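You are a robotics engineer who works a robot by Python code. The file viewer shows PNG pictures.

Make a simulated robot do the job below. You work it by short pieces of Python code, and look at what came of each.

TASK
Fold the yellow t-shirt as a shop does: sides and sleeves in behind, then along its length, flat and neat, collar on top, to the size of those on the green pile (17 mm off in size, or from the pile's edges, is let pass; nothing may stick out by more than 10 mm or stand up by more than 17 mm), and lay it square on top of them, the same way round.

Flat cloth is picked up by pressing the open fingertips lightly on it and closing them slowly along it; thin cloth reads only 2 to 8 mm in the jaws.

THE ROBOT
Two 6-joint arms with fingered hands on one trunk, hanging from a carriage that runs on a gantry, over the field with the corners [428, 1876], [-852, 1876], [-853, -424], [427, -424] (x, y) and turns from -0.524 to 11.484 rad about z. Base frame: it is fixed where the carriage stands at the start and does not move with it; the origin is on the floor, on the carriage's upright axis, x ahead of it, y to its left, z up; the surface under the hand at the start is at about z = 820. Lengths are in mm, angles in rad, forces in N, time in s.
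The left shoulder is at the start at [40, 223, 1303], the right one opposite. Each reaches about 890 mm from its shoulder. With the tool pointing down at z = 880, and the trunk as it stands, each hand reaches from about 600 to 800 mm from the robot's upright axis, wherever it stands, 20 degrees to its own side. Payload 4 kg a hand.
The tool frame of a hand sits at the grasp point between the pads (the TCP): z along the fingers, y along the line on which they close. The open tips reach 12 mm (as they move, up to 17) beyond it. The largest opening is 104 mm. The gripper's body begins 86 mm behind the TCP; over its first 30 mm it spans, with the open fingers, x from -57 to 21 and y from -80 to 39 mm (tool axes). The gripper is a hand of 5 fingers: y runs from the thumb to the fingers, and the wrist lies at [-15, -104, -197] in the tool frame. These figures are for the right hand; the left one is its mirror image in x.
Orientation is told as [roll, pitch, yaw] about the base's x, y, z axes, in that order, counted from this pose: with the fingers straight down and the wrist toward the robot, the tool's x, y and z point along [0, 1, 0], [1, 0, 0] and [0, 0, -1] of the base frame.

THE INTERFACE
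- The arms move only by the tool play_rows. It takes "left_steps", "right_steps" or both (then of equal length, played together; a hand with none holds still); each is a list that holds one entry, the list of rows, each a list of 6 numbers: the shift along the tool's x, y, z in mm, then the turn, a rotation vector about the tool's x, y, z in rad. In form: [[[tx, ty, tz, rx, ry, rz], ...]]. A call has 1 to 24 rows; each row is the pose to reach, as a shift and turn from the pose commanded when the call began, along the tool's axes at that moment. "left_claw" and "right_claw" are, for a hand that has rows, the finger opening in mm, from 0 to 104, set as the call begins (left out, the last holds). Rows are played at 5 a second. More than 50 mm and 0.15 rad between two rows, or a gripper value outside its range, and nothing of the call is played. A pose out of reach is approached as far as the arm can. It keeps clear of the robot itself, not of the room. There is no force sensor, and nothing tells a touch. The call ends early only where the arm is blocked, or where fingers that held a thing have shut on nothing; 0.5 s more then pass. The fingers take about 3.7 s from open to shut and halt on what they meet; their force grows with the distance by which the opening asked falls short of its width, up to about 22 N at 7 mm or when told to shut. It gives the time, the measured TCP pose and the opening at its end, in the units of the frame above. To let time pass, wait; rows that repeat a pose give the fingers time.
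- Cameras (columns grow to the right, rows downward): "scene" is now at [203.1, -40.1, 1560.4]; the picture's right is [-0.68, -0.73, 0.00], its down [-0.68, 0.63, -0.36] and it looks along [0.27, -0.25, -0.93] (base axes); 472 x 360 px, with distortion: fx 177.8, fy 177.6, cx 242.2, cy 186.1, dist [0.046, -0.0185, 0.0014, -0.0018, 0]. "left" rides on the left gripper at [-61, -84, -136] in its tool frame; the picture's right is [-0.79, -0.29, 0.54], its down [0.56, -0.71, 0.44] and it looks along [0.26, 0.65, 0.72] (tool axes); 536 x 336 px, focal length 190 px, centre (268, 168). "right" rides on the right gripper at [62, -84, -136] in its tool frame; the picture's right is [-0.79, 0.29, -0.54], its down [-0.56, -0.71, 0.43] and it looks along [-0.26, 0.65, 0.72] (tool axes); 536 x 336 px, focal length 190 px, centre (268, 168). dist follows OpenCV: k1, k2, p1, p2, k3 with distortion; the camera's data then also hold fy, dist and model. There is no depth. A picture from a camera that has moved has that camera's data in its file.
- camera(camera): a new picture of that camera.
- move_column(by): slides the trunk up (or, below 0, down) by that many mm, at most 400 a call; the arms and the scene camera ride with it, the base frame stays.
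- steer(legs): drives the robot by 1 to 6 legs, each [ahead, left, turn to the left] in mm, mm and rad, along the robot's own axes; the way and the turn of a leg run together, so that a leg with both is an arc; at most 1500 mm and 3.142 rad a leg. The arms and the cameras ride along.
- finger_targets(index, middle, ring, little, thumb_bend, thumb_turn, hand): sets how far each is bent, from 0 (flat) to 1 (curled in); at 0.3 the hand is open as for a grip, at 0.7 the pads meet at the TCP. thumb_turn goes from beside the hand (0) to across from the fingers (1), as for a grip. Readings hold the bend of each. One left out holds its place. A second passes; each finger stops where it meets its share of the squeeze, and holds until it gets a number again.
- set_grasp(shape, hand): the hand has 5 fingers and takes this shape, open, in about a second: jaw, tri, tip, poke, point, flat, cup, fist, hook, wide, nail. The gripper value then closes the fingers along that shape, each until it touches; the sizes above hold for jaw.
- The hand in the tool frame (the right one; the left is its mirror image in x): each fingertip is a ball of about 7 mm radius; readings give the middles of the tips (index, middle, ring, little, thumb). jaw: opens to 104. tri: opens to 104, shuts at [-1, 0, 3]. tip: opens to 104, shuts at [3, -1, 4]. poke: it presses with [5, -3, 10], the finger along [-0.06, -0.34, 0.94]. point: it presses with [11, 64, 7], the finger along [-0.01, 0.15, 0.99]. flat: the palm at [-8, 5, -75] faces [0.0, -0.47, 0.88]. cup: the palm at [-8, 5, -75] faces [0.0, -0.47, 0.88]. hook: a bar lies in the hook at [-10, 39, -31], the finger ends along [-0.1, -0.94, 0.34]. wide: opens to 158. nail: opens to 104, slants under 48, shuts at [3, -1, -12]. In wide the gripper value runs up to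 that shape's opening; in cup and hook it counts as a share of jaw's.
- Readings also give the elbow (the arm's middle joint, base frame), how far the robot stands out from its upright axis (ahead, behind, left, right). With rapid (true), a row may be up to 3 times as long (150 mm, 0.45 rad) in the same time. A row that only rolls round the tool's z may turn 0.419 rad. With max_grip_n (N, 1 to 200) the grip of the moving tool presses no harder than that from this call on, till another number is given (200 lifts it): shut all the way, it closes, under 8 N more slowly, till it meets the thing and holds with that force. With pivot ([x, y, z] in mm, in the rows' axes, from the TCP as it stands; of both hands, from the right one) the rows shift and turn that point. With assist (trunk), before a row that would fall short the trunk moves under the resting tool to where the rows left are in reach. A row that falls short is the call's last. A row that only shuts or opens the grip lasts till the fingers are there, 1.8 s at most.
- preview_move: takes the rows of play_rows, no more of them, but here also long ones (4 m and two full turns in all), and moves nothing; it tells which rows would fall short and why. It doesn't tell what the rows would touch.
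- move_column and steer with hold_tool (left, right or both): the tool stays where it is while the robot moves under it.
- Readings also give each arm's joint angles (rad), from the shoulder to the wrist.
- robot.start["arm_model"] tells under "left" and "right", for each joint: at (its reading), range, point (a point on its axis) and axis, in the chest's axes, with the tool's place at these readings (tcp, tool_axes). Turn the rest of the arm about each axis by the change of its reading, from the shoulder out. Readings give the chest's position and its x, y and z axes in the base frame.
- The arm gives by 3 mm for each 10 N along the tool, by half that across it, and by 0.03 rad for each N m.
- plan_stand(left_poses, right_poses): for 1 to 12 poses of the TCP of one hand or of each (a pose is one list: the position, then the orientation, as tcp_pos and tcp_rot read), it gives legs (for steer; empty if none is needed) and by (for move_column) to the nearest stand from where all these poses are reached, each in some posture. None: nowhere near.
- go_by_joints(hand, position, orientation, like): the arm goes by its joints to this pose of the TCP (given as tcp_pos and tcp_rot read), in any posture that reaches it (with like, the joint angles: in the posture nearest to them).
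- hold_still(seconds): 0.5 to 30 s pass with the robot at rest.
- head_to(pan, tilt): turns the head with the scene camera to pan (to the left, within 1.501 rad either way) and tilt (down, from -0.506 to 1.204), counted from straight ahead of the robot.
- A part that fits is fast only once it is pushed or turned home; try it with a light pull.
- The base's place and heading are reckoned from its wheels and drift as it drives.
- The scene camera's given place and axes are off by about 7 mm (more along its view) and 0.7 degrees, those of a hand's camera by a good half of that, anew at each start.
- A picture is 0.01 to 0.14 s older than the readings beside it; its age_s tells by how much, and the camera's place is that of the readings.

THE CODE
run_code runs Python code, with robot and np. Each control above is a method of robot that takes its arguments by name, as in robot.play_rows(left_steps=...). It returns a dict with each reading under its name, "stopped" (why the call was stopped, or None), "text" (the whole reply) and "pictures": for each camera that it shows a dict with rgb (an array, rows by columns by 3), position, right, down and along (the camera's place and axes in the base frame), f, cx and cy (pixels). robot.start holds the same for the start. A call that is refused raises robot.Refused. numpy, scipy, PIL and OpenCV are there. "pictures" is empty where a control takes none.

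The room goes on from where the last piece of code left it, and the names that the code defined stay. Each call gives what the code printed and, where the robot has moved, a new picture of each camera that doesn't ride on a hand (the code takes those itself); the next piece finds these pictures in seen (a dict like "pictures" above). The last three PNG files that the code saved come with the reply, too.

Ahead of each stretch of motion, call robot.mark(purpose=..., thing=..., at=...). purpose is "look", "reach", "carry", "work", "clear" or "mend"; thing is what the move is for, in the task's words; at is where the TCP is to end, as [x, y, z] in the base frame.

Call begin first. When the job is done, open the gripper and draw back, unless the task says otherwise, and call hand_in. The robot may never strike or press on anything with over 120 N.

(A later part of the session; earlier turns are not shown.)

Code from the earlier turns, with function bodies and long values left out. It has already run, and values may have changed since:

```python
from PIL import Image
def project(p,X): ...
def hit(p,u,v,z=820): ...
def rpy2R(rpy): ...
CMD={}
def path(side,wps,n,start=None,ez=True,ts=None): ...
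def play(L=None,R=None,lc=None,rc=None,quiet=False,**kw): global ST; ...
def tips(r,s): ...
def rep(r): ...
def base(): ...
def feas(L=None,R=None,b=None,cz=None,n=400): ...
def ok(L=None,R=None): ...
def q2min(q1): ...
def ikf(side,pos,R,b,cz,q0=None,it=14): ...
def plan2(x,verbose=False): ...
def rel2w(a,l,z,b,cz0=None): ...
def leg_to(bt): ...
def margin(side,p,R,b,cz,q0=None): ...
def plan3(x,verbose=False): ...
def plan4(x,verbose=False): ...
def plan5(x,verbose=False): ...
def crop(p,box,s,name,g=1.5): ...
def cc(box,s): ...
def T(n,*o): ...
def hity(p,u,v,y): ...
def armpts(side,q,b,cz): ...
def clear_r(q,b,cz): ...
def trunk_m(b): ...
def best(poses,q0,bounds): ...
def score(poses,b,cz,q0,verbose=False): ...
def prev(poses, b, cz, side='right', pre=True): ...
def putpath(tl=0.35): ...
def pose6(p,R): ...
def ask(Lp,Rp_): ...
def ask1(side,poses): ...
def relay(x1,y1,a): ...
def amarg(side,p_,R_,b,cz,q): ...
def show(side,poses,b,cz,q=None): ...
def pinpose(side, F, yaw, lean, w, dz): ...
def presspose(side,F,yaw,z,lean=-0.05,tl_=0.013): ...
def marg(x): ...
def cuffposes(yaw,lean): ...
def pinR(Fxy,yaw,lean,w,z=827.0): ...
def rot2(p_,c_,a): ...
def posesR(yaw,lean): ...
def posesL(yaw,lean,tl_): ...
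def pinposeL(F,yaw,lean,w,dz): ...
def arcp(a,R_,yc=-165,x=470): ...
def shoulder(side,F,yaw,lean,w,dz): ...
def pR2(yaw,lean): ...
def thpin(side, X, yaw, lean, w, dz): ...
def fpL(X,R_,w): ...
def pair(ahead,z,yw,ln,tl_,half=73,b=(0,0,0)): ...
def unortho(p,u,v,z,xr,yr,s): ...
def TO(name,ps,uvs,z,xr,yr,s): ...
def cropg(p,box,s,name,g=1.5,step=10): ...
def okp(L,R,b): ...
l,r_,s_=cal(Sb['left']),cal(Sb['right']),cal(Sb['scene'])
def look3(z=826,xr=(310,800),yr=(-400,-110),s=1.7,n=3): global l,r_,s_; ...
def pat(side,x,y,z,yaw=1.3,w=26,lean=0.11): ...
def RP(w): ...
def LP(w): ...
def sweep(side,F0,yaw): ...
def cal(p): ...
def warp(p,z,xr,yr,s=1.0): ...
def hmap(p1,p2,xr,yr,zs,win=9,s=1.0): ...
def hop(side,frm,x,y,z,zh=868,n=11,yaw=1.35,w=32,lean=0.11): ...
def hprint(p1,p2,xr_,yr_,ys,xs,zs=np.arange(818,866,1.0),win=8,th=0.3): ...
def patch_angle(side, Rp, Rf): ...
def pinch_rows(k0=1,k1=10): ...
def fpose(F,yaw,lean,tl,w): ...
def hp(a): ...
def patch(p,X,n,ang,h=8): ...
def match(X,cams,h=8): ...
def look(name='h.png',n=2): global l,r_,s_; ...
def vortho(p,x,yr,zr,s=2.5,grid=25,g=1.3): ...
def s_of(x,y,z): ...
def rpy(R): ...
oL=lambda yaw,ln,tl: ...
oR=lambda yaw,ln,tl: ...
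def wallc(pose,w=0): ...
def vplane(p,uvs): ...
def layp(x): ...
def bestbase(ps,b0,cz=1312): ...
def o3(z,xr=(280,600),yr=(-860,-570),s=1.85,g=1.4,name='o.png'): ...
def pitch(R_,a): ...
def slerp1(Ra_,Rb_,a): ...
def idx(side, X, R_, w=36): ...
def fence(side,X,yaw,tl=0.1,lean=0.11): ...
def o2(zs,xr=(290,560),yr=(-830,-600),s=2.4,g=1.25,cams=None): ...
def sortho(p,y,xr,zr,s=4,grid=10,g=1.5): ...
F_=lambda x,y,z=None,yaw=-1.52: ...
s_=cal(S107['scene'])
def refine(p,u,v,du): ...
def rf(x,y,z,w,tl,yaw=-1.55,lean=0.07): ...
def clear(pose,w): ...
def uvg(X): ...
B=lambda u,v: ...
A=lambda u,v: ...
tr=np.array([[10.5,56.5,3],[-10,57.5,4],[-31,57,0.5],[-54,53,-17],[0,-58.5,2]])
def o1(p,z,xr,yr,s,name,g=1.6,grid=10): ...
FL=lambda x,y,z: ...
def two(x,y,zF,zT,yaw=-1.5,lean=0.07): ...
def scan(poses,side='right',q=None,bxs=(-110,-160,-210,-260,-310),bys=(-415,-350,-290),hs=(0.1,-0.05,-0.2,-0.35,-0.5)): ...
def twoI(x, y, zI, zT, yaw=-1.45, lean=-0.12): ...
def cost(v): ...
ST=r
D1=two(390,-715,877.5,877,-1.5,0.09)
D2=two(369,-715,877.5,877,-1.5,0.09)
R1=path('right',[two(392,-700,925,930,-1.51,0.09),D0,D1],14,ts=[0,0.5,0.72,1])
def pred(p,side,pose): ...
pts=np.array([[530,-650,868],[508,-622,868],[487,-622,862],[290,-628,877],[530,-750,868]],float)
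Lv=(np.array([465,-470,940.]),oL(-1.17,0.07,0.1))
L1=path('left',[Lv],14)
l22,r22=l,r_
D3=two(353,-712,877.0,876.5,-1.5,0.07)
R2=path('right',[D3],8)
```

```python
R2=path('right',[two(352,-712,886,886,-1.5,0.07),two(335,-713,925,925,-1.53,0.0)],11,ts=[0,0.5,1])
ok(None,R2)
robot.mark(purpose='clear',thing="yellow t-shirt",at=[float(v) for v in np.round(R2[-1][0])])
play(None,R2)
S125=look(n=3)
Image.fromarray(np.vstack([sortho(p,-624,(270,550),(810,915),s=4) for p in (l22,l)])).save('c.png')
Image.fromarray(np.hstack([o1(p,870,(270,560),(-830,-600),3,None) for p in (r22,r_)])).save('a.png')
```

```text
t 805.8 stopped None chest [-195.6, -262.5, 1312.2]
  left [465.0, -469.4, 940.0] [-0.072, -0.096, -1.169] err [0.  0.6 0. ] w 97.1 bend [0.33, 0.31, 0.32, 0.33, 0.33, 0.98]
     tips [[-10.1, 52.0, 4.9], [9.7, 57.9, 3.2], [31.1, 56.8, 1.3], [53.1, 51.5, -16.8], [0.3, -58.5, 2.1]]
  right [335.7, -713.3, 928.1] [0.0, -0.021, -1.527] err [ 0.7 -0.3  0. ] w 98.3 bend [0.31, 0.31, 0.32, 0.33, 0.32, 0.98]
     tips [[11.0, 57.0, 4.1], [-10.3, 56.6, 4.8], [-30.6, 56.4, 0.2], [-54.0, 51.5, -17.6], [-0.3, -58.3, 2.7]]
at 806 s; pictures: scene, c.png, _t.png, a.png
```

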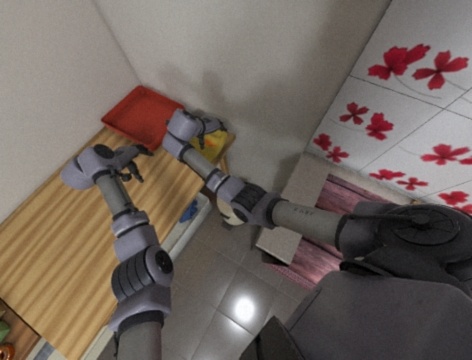

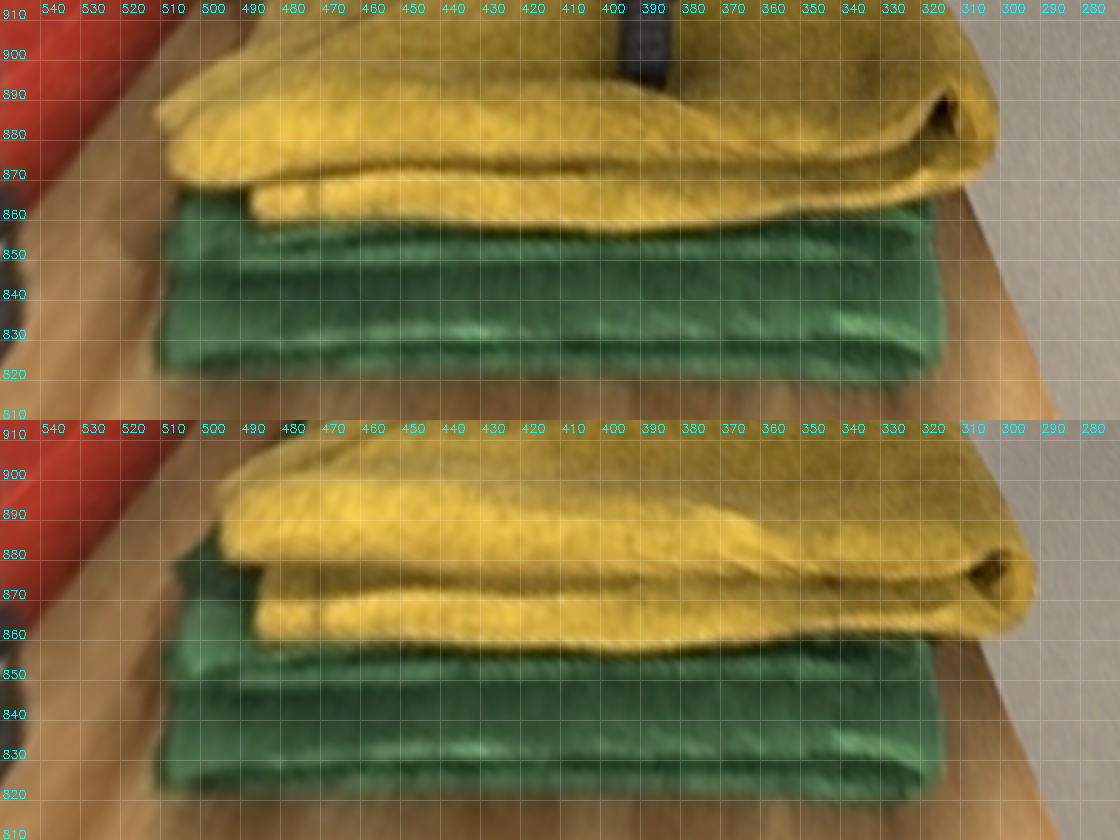

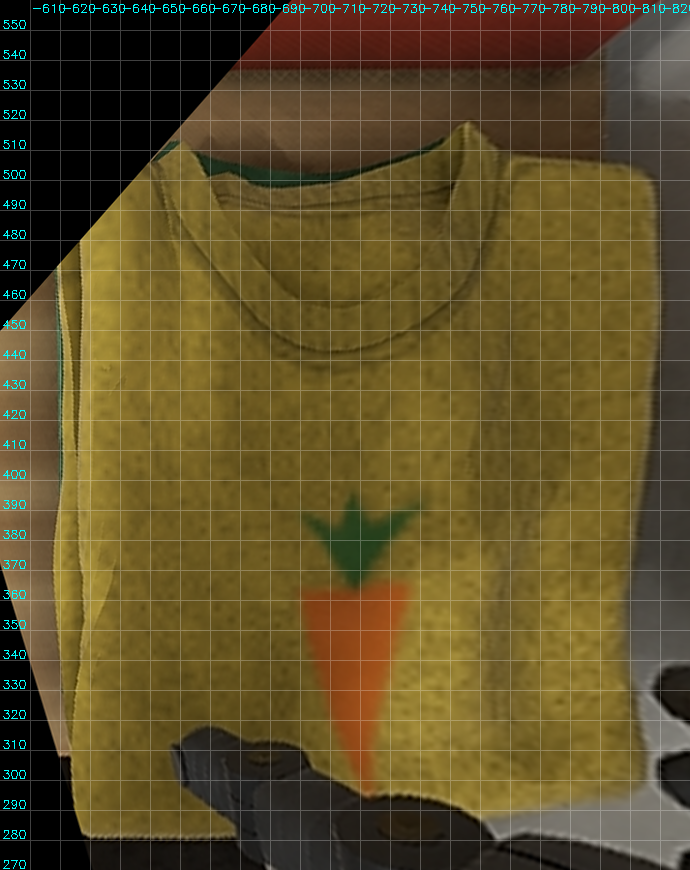

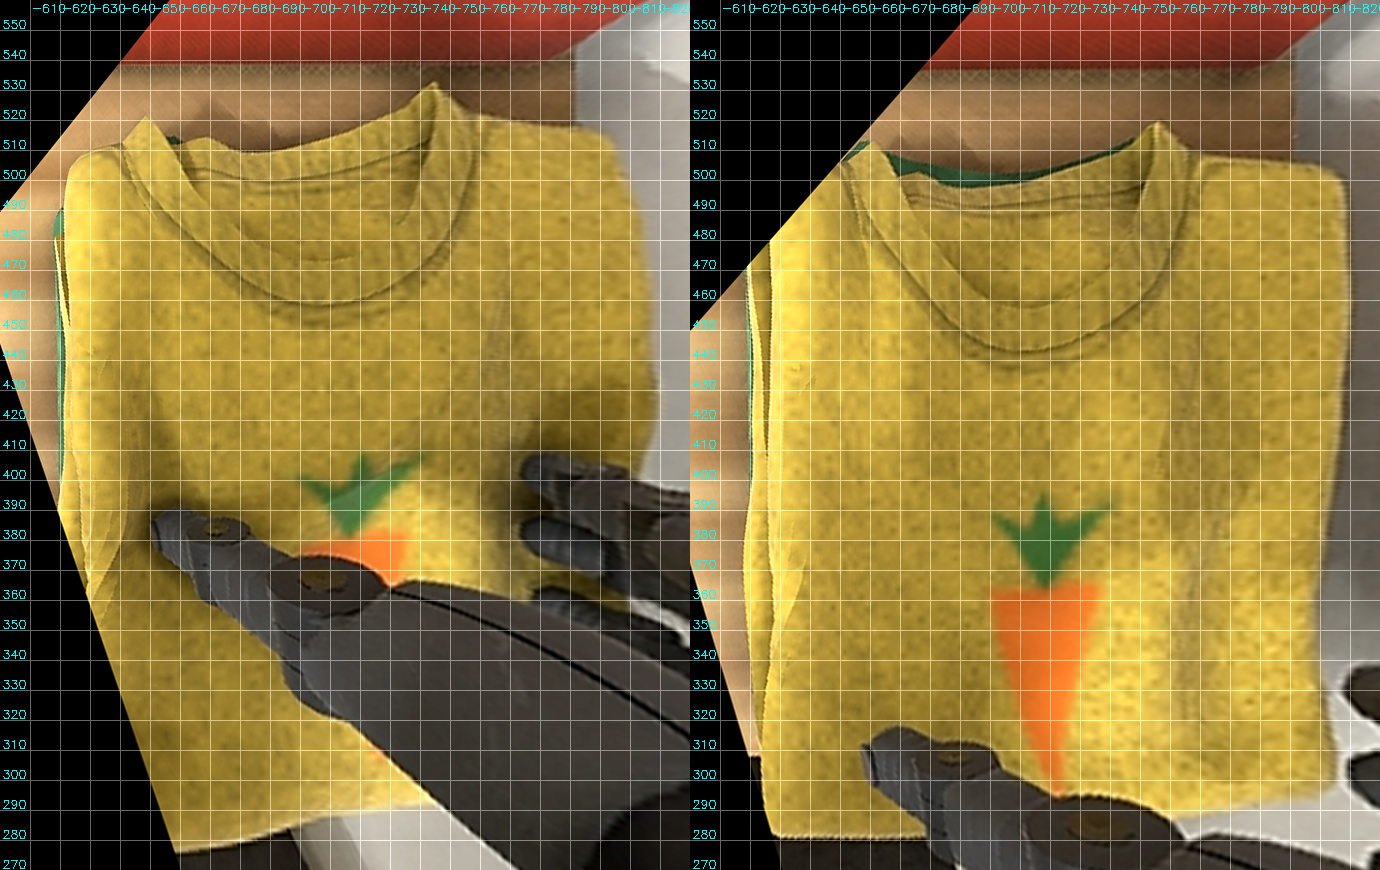

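```python
cropg(l,(235,15,465,165),6,'a.png',g=1.3)
cropg(r_,(60,70,380,336),4,'b.png',g=1.6)
hprint(l,r_,(280,540),(-815,-615),range(-635,-810,-15),range(510,280,-15),zs=np.arange(860,905,1.0),win=8,th=0.35)
```

```text
x\y   -635  -650  -665  -680  -695  -710  -725  -740  -755  -770  -785  -800
 510   865   865     .     .     .     .     .     .   870   896   873   868
 495   866   866   866   875     .     .     .     .   903   898   876   870
 480   860     .     .     .     .     .     .   887     .     .     .     .
 465     .     .   886     .     .     .     .     .     .     .     .     .
 450   874     .   884   883     .     .     .   880     .     .     .     .
 435     .     .   883   882     .     .     .     .     .     .     .     .
 420   862     .     .     .     .     .     .     .     .     .     .   887
 405   861     .     .     .     .     .     .     .     .     .   886   886
 390     .     .     .     .     .     .   875   874     .   878   885   884
 375   884     .     .     .   882   879   875   874     .     .   883   883
 360   873     .     .     .     .   878   877     .   883     .   883   883
 345   874     .     .     .     .     .     .     .     .     .     .     .
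 330   861     .     .     .     .     .     .     .     .     .     .     .
 315   881     .     .     .     .     .     .     .     .     .     .     .
 300   882   891     .     .     .     .     .     .     .     .   869     .
 285     .   889   879     .     .     .     .     .     .     .     .     .
at 806 s; pictures: a.png, b.png
```

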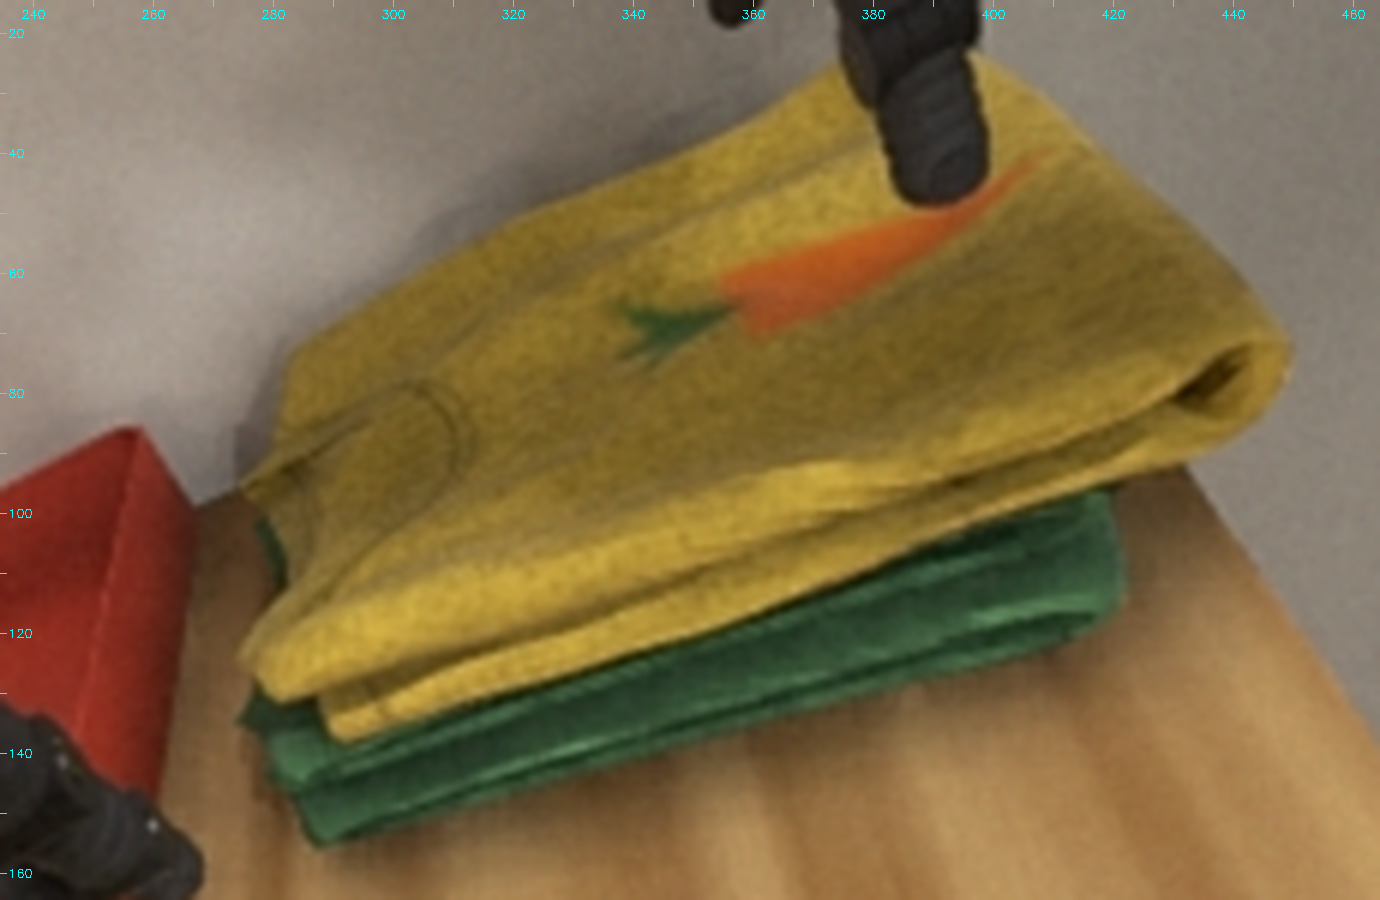

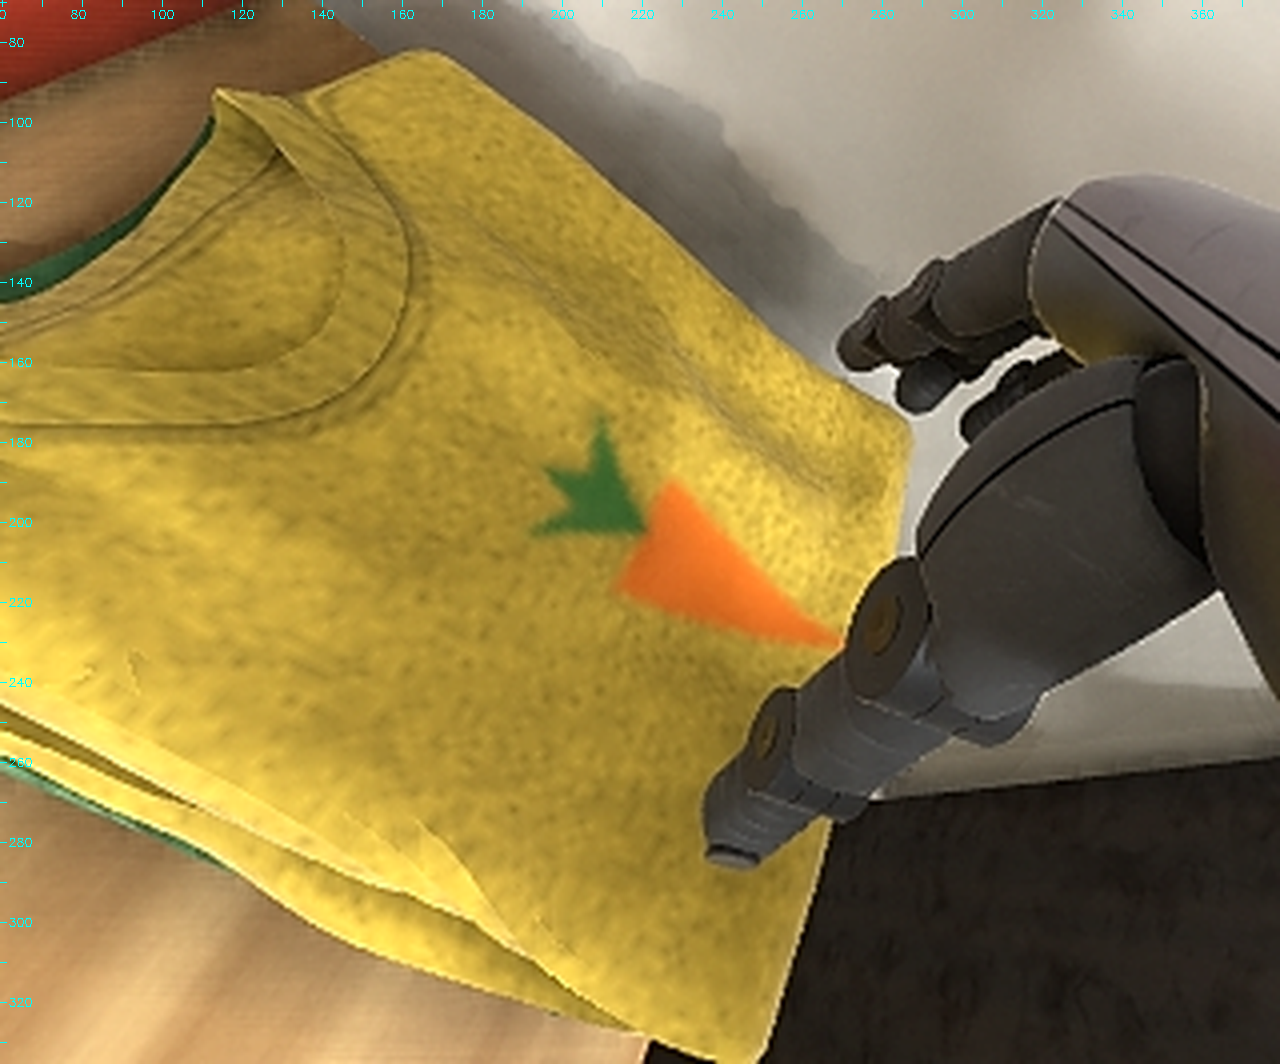

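```python
T('tipR',(r_,113.5,91.5),(l,275,96))
T('shR',(r_,166,82),(l,283,74))
T('foldL',(r_,249,335),(l,449.5,72))
T('carrot top L',(r_,213,216.5),(l,359,71))
T('carrot top R',(r_,228,188),(l,354,60.5))
im=o1(r_,876,(470,550),(-700,-610),8,'a.png')
for nm,(u,v) in dict(foldR=(288,178),foldM=(273,226),foldL2=(267,276),foldL=(250,333)).items(): print(nm,[np.round(hit(r_,u,v,z)[:2]).tolist() for z in (870,876,882)])
for nm,(u,v) in dict(foldR=(398,23),foldM=(418,39),foldL2=(436,56),foldL=(449,70)).items(): print(nm,[np.round(hit(l,u,v,z)[:2]).tolist() for z in (870,876,882)])
print(np.round(l['position']),np.round(r_['position']))
o1(s_,870,(260,560),(-830,-600),3,'b.png',g=1.5);
```

```text
tipR [ 524.4 -760.3  863.8] [[-0.4, -0.5], [0.2, 0.0]]
shR [ 501.5 -809.7  875.1] [[-0.9, -1.1], [0.7, -0.0]]
foldL [ 288.7 -627.1  877.5] [[-2.1, -0.8], [2.0, -1.5]]
carrot top L [ 367.1 -695.8  879.6] [[-2.0, -0.9], [1.4, -0.9]]
carrot top R [ 368.6 -733.4  877.3] [[-1.7, -0.8], [1.3, -0.9]]
foldR [[295.0, -812.0], [298.0, -806.0], [302.0, -800.0]]
foldM [[294.0, -730.0], [297.0, -727.0], [300.0, -723.0]]
foldL2 [[282.0, -677.0], [285.0, -675.0], [289.0, -673.0]]
foldL [[282.0, -629.0], [285.0, -629.0], [289.0, -628.0]]
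foldR [[295.0, -795.0], [298.0, -783.0], [301.0, -771.0]]
foldM [[289.0, -726.0], [292.0, -715.0], [295.0, -705.0]]
foldL2 [[286.0, -673.0], [290.0, -664.0], [293.0, -656.0]]
foldL [[286.0, -639.0], [289.0, -631.0], [292.0, -624.0]]
[ 387. -406. 1059.] [ 395. -620. 1063.]
at 806 s; pictures: a.png, _t.png, b.png
```

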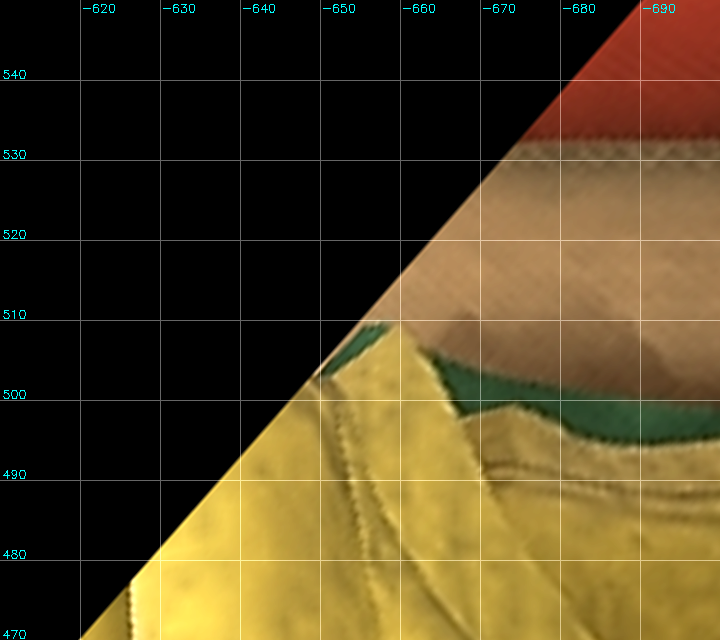

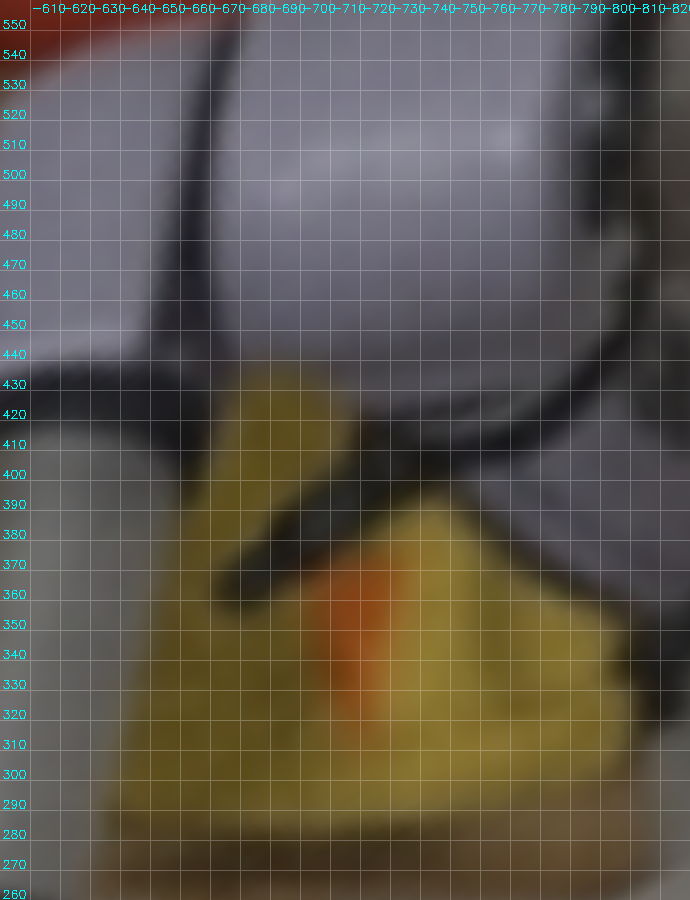

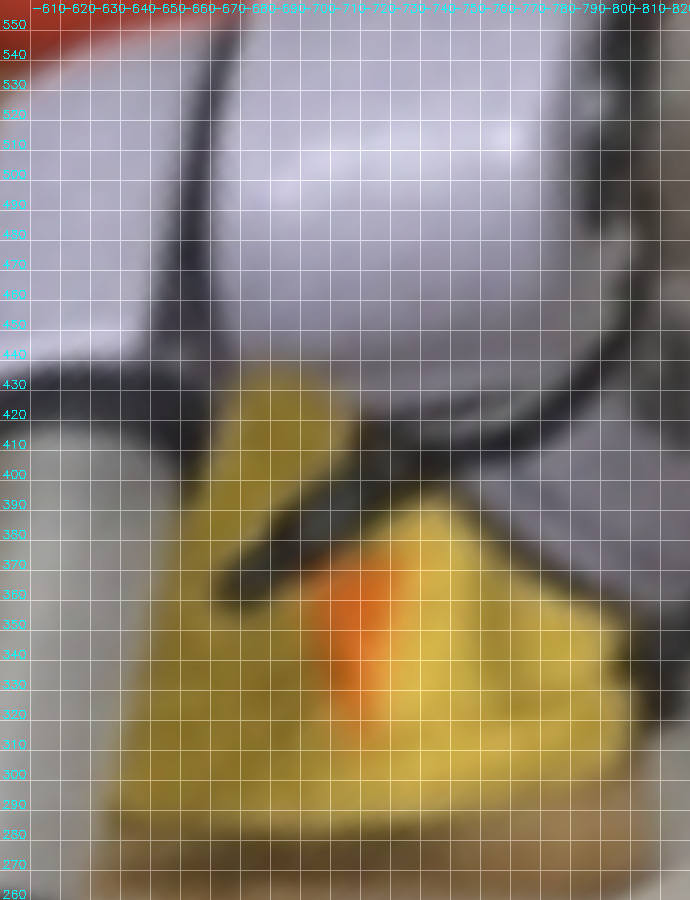

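```python
yw=-1.59
E0=twoI(266,-714,912,912,yw); E1=twoI(266,-714,871,871,yw); E2=twoI(298,-716,871,871,yw)
print(np.round(E1[0]+tr@E1[1].T,1))
R1=path('right',[E0,E1],11,ts=[0,0.55,1]); R2=path('right',[E2],12,start=E1)
ok(None,R1+R2)
robot.mark(purpose='reach',thing="yellow t-shirt's fold",at=[float(v) for v in np.round(E1[0])])
play(None,R1,quiet=True)
print(np.round(tips(ST,'right'),1))
l25,r25=l,r_
S126=look(n=2); l26,r26=l,r_
robot.mark(purpose='work',thing="yellow t-shirt's fold",at=[float(v) for v in np.round(E2[0])])
play(None,R2)
print(np.round(tips(ST,'right'),1))
S127=look(n=3)
Image.fromarray(np.vstack([sortho(p,-624,(270,550),(810,915),s=4) for p in (l26,l)])).save('c.png')
Image.fromarray(np.hstack([o1(p,872,(260,560),(-830,-600),3,None) for p in (r26,r_)])).save('a.png')
```

```text
[[ 275.  -770.8  871. ]
 [ 254.5 -771.3  872.5]
 [ 234.1 -770.3  878.5]
 [ 213.4 -765.5  898.5]
 [ 266.9 -655.6  870.9]]
[[ 275.3 -772.2  869.9]
 [ 254.  -771.4  871.7]
 [ 234.4 -770.7  878.7]
 [ 213.4 -765.   899.1]
 [ 266.2 -656.7  870.4]]
t 811.1 stopped None chest [-195.7, -262.5, 1312.2]
  left [464.8, -469.3, 939.9] [-0.072, -0.096, -1.169] err [-0.2  0.7 -0.1] w 97.1 bend [0.33, 0.31, 0.32, 0.33, 0.33, 0.98]
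     tips [[-10.1, 52.0, 4.9], [9.7, 57.9, 3.2], [31.1, 56.8, 1.3], [53.1, 51.5, -16.8], [0.3, -58.5, 2.1]]
  right [298.3, -717.1, 873.8] [-0.119, -0.021, -1.588] err [ 0.3 -1.1 -0.3] w 98.7 bend [0.31, 0.31, 0.32, 0.33, 0.32, 0.98]
     tips [[11.0, 57.0, 4.1], [-10.3, 56.6, 4.8], [-30.6, 56.4, 0.2], [-54.0, 51.5, -17.6], [-0.3, -58.3, 2.7]]
[[ 307.8 -774.4  869.6]
 [ 286.5 -773.6  871.4]
 [ 266.9 -772.9  878.4]
 [ 245.9 -767.2  898.8]
 [ 298.7 -658.9  869.9]]
at 811 s; pictures: scene, c.png, _t.png, a.png
```

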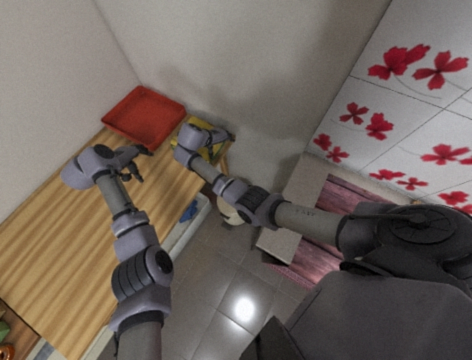

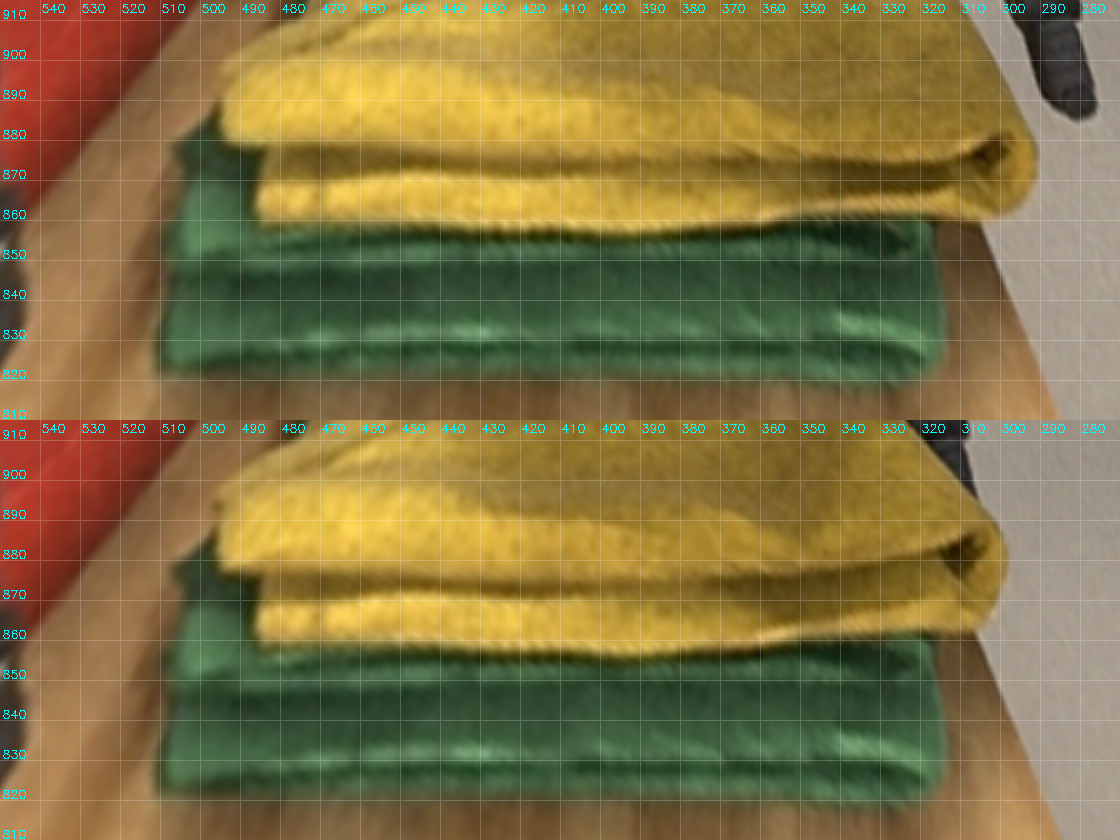

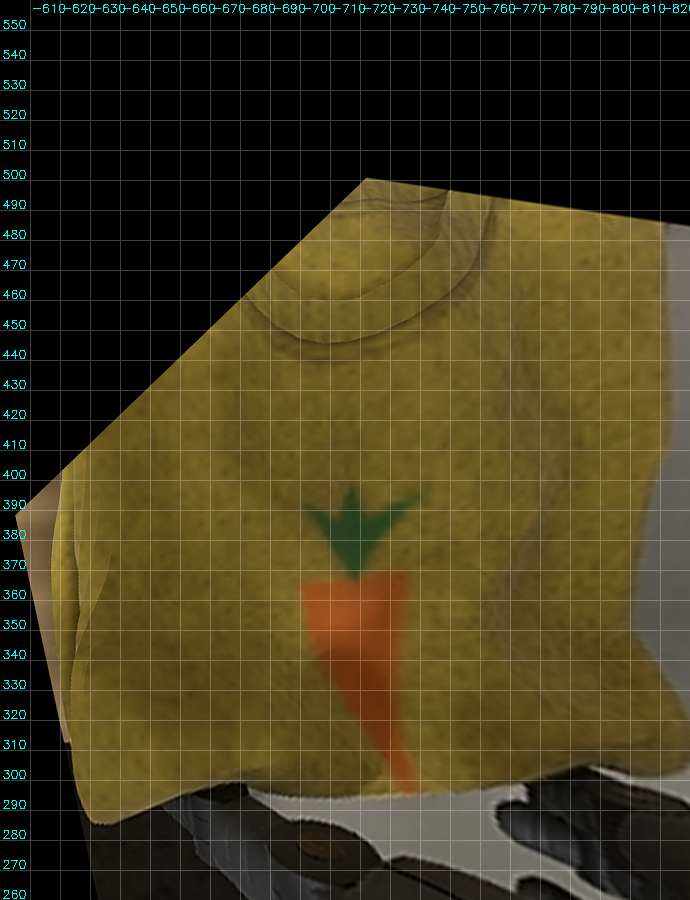

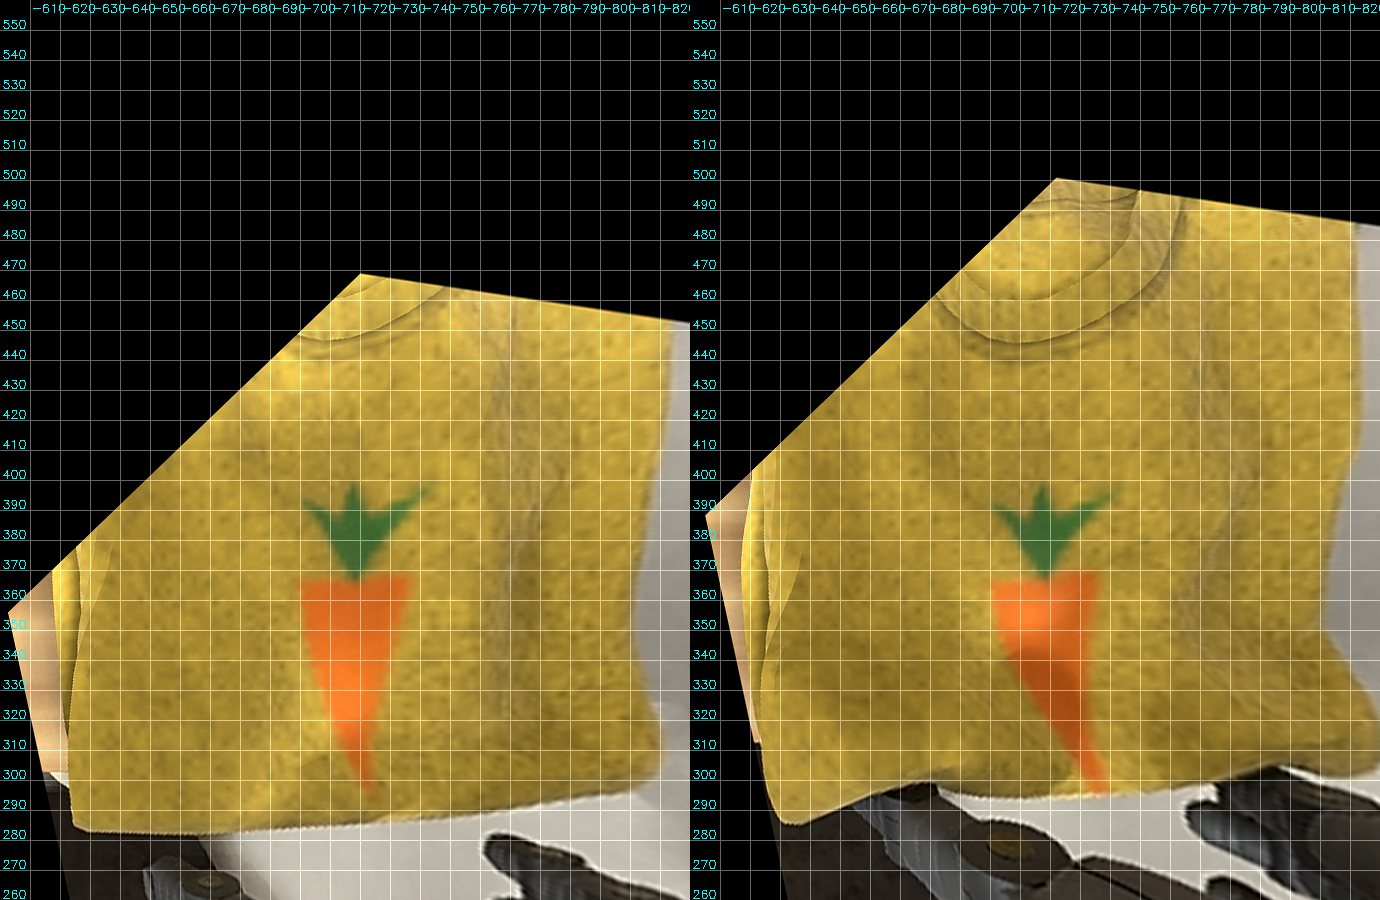

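```python
look(n=3)
cropg(l,(235,0,465,165),6,'a.png',g=1.3)
```

```text
at 811 s; pictures: h.png, a.png
```

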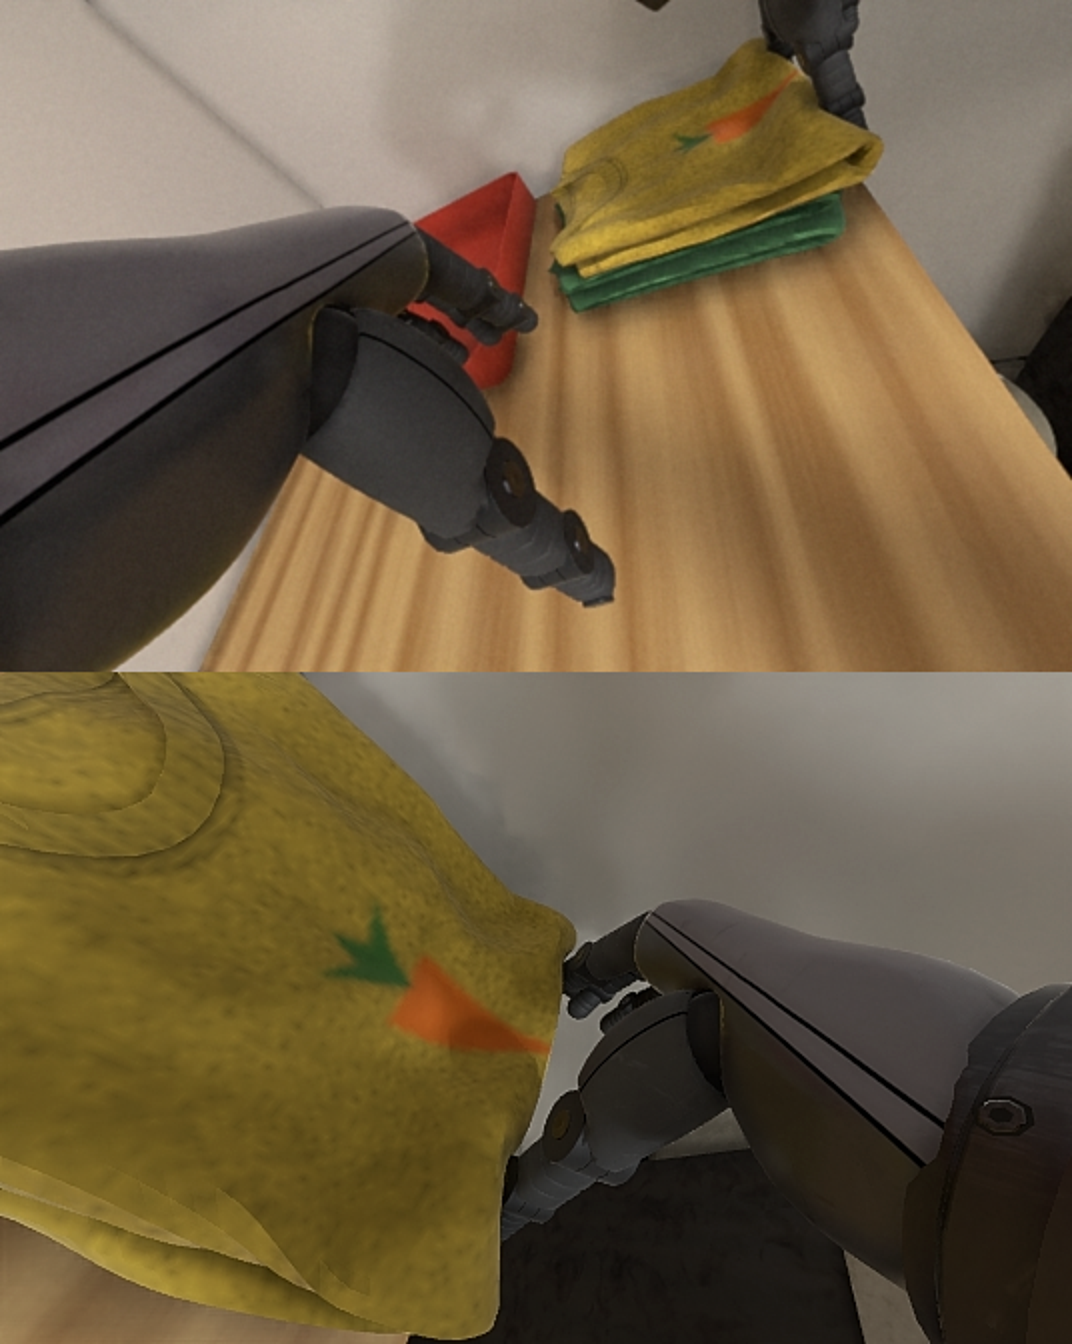

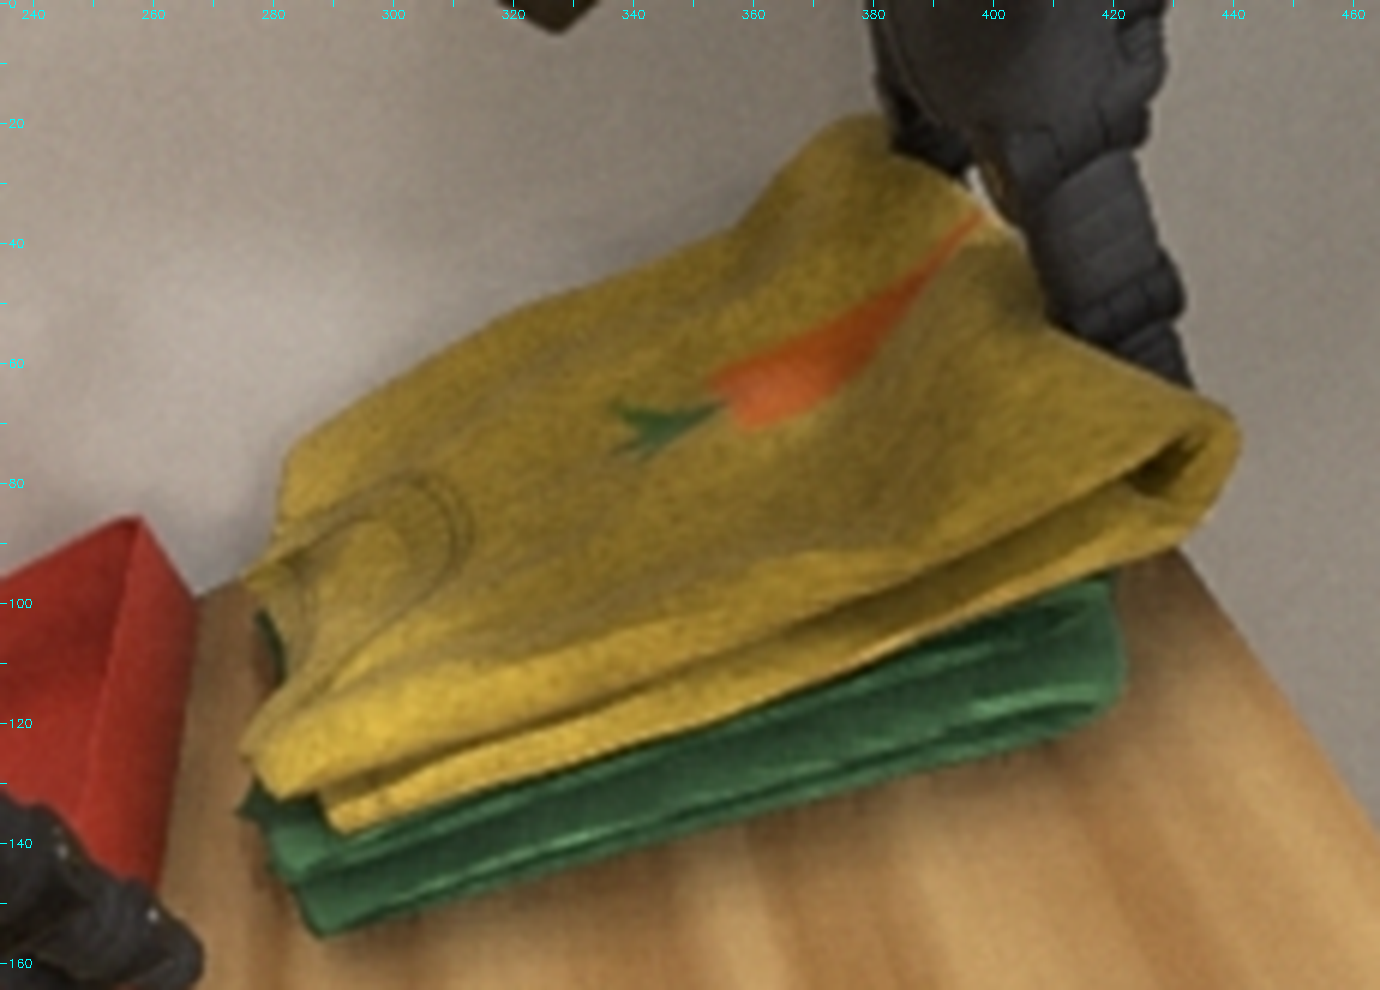

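```python
def ff(x,y,z=868.5,yaw=0.05,tl=-0.3,w=70,lean=0.07): return rf(x,y,z,w,tl,yaw,lean)
tr70=np.array([[9.3,42,3.8],[-9.8,42,5],[-30.6,42,1.4],[-52.2,42,-11.5],[0.1,-43.5,2.8]])
PL0,PL1=ff(268,-660),ff(305,-660); PR0,PR1=ff(275,-765,yaw=-0.03),ff(314,-765,yaw=0.0)
print(np.round(PL0[0]+tr70@PL0[1].T,1)); print(np.round(PR0[0]+tr70@PR0[1].T,1))
show('right',[PL0,PL1,PR0,PR1],base(),1312,np.array(ST['right_joint angles']))
print([wallc(P,70) for P in (PR0,PR1)])
scan([PL0,PL1,PR0,PR1],q=np.array([0.3,-0.1,0,1.5,-0.3,-1.4,0]),bxs=(-200,-250,-300,-350),bys=(-260,-320,-380),hs=(-0.2,-0.3,-0.4,-0.5,-0.6))
```

```text
[[ 267.5 -640.8  870. ]
 [ 267.7 -659.7  867.6]
 [ 269.4 -680.7  869.6]
 [ 273.9 -702.9  880.5]
 [ 186.5 -654.1  895.6]]
[[ 276.  -745.8  870. ]
 [ 274.7 -764.7  867.6]
 [ 274.7 -785.7  869.6]
 [ 277.4 -808.3  880.5]
 [ 194.2 -752.6  895.6]]
r [ 229. -652.  885.] [ 0.38  0.02  0.    1.64  0.19 -1.71 -0.26] m -6 lim 7 elb [ -76. -537. 1004.] wr [ 188. -683. 1103.]
r [ 266. -652.  885.] [ 0.48 -0.01  0.    1.48  0.16 -1.66 -0.27] m 11 lim 7 elb [ -44. -537. 1021.] wr [ 225. -683. 1103.]
r [ 237. -754.  885.] [ 0.5   0.24  0.    1.43  0.38 -1.61 -0.24] m -19 lim 6 elb [ -70. -618. 1032.] wr [ 194. -782. 1103.]
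r [ 275. -755.  885.] [ 0.62  0.19  0.    1.23  0.33 -1.55 -0.31] m -22 lim 6 elb [ -31. -613. 1055.] wr [ 233. -784. 1103.]
[40, 40]
[(-18.4, -200, -380, -0.2), (-18.9, -250, -380, -0.2), (-19.2, -300, -380, -0.2), (-19.6, -350, -380, -0.2), (-20.0, -250, -320, -0.2), (-20.1, -300, -380, -0.3), (-20.3, -200, -260, -0.2), (-20.5, -200, -320, -0.2), (-20.7, -300, -320, -0.2), (-20.9, -200, -320, -0.3)]
at 811 s; pictures: none, as the robot has not moved
```

```python
PL0,PL1=ff(270,-660,tl=-0.36,lean=0.04),ff(305,-660,tl=-0.36,lean=0.04)
PR0,PR1=ff(278,-757,yaw=-0.08,tl=-0.36,lean=-0.04),ff(314,-757,yaw=-0.08,tl=-0.36,lean=-0.04)
print(np.round(PL0[0]+tr70@PL0[1].T,1)); print(np.round(PR0[0]+tr70@PR0[1].T,1))
Bk=twoI(272,-714,873,873,yw)
Md=(np.array([238,-680,890.]),oR(-0.8,-0.05,-0.2))
show('right',[Bk,Md,PL0,PL1,PR0,PR1],base(),1312,np.array(ST['right_joint angles']))
R1=path('right',[Bk,Md,PL0],22,ts=[0,0.25,0.62,1])
for P in R1[::2]: print(np.round((P[0]+tr@P[1].T)[:,0].max()),np.round((P[0]+tr70@P[1].T)[:,0].max()),end=' | ')
print(feas(None,R1))
```

```text
[[ 269.4 -640.7  869.4]
 [ 269.6 -659.8  867.6]
 [ 271.7 -680.6  870.2]
 [ 277.  -702.5  881.4]
 [ 190.1 -653.9  900.1]]
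[[ 279.3 -737.8  868. ]
 [ 277.7 -756.8  867.6]
 [ 277.6 -777.5  871.7]
 [ 280.7 -798.9  884.6]
 [ 199.3 -740.5  899.4]]
r [ 272. -714.  876.] [ 0.57 -0.16  0.    1.06 -0.81 -1.59  1.3 ] m 33 lim 7 elb [  -8. -495. 1043.] wr [ 283. -606. 1072.]
r [ 238. -680.  890.] [ 0.36 -0.1   0.    1.6  -0.34 -1.58  0.43] m -8 lim 7 elb [ -71. -497. 1002.] wr [ 190. -638. 1105.]
r [ 232. -652.  887.] [ 0.43 -0.02  0.    1.59  0.11 -1.75 -0.29] m 1 lim 7 elb [ -60. -531. 1011.] wr [ 204. -676. 1108.]
r [ 267. -652.  887.] [ 0.52 -0.04  0.    1.43  0.09 -1.69 -0.29] m 19 lim 7 elb [ -31. -531. 1029.] wr [ 239. -676. 1108.]
r [ 241. -744.  887.] [ 0.52  0.14  0.    1.41  0.17 -1.64 -0.25] m 14 lim 6 elb [ -52. -590. 1031.] wr [ 212. -749. 1108.]
r [ 277. -744.  887.] [ 0.63  0.11  0.    1.23  0.13 -1.57 -0.27] m 14 lim 6 elb [ -19. -587. 1053.] wr [ 248. -749. 1108.]
305.0 304.0 | 298.0 297.0 | 289.0 288.0 | 281.0 280.0 | 282.0 277.0 | 281.0 273.0 | 283.0 273.0 | 286.0 274.0 | 287.0 273.0 | 286.0 272.0 | 287.0 275.0 | every row is in reach
at 811 s; pictures: scene
```

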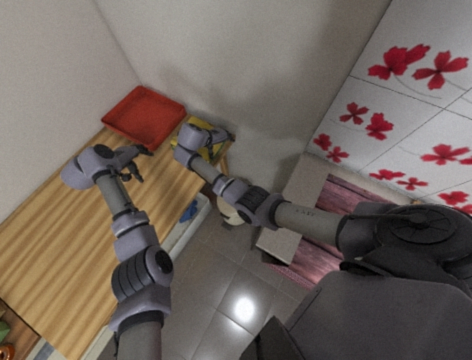

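```python
robot.mark(purpose='mend',thing="yellow t-shirt's fold",at=[float(v) for v in np.round(PL0[0])])
R0=path('right',[twoI(268,-714,873,873,yw)],6); ok(None,R0); play(None,R0,quiet=True)
R1=path('right',[(np.array([236,-680,892.]),oR(-0.8,-0.05,-0.22)),PL0],18,ts=[0,0.5,1])
ok(None,R1); play(None,R1,rc=70)
print(np.round(tips(ST,'right'),1))
S128=look(n=3); l28,r28=l,r_
Image.fromarray(np.vstack([sortho(p,-624,(270,550),(810,915),s=4) for p in (l26,l)])).save('c.png')
cropg(l,(235,0,465,165),6,'a.png',g=1.3)
```

```text
Traceback (most recent call last):
  File "code420", line 3, in <module>
    R1=path('right',[(np.array([236,-680,892.]),oR(-0.8,-0.05,-0.22)),PL0],18,ts=[0,0.5,1])
                                                ~~^^^^^^^^^^^^^^^^^^
  File "code344", line 2, in <lambda>
    oL=lambda yaw,ln,tl: oriw('left',yaw,ln,0,tl); oR=lambda yaw,ln,tl: oriw('right',yaw,ln,0,tl)
                                                                        ~~~~^^^^^^^^^^^^^^^^^^^^^
  File "code48", line 10, in oriw
    return Rot.from_euler('x',roll).as_matrix()@rpy2R([0,0,yaw])@Rot.from_rotvec([-tilt,0,0]).as_matrix()@Rot.from_rotvec([0,sg*out,0]).as_matrix()
                                                ~~~~~^^^^^^^^^^^
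  File "code3", line 6, in rpy2R
    def rpy2R(rpy): return Rot.from_euler('xyz',rpy).as_matrix()@R0
                           ~~~~~~~~~~~~~~~~~~~~~~~~~~~~~~~~~~~~~^~~
ValueError: setting an array element with a sequence. The requested array has an inhomogeneous shape after 3 dimensions. The detected shape was (6, 2, 3) + inhomogeneous part.
at 813 s; pictures: scene
```

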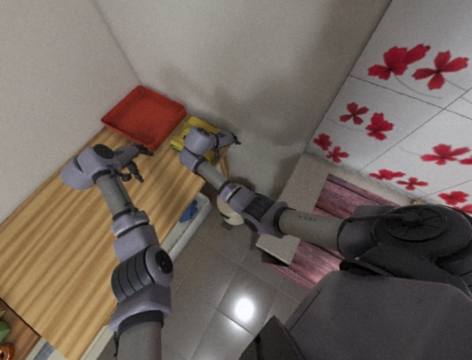

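```python
R0=np.array([[0,1,0],[1,0,0],[0,0,-1.]])
print(np.abs(rpy2R(ST['right_tcp_rot'])-CMD['right'][1]).max(), np.abs(oR(0.05,0.04,-0.36)-PL0[1]).max()); rep(ST)
R1=path('right',[(np.array([236,-680,892.]),oR(-0.8,-0.05,-0.22)),PL0],18,ts=[0,0.5,1])
ok(None,R1); play(None,R1,rc=70)
print(np.round(tips(ST,'right'),1))
S128=look(n=3); l28,r28=l,r_
Image.fromarray(np.vstack([sortho(p,-624,(270,550),(810,915),s=4) for p in (l26,l)])).save('c.png')
cropg(l,(235,0,465,165),6,'a.png',g=1.3)
```

```text
0.0021216822565497326 0.0
t 812.6 stopped None chest [-195.7, -262.5, 1312.2]
  left [464.8, -469.3, 939.9] [-0.072, -0.096, -1.169] err [-0.2  0.7 -0.1] w 97.1 bend [0.33, 0.31, 0.32, 0.33, 0.33, 0.98]
     tips [[-10.1, 52.0, 4.9], [9.7, 57.9, 3.2], [31.1, 56.8, 1.3], [53.1, 51.5, -16.8], [0.3, -58.5, 2.1]]
  right [267.9, -715.1, 875.5] [-0.119, -0.019, -1.588] err [-0.1 -1.1 -0.6] w 98.7 bend [0.31, 0.31, 0.32, 0.33, 0.32, 0.98]
     tips [[11.0, 57.0, 4.1], [-10.3, 56.6, 4.8], [-30.6, 56.4, 0.2], [-54.0, 51.5, -17.6], [-0.3, -58.3, 2.7]]
t 816.6 stopped None chest [-195.6, -262.5, 1312.2]
  left [465.0, -469.4, 940.0] [-0.072, -0.096, -1.169] err [0.  0.6 0. ] w 97.1 bend [0.33, 0.31, 0.32, 0.33, 0.33, 0.98]
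     tips [[-10.1, 52.0, 4.9], [9.7, 57.9, 3.2], [31.1, 56.8, 1.3], [53.1, 51.5, -16.8], [0.3, -58.5, 2.1]]
  right [231.7, -652.6, 887.4] [0.037, 0.36, 0.049] err [-0.1 -0.5 -0. ] w 72.2 bend [0.43, 0.43, 0.43, 0.44, 0.41, 0.99]
     tips [[9.5, 41.9, 3.8], [-10.3, 42.0, 4.3], [-30.4, 42.8, 0.1], [-51.9, 39.9, -12.0], [-0.6, -42.3, 3.4]]
[[ 269.2 -641.1  869.4]
 [ 269.8 -660.9  868.2]
 [ 272.8 -681.   871.2]
 [ 275.1 -702.8  882.8]
 [ 191.  -655.1  899.1]]
at 817 s; pictures: scene, h.png, c.png, a.png
```

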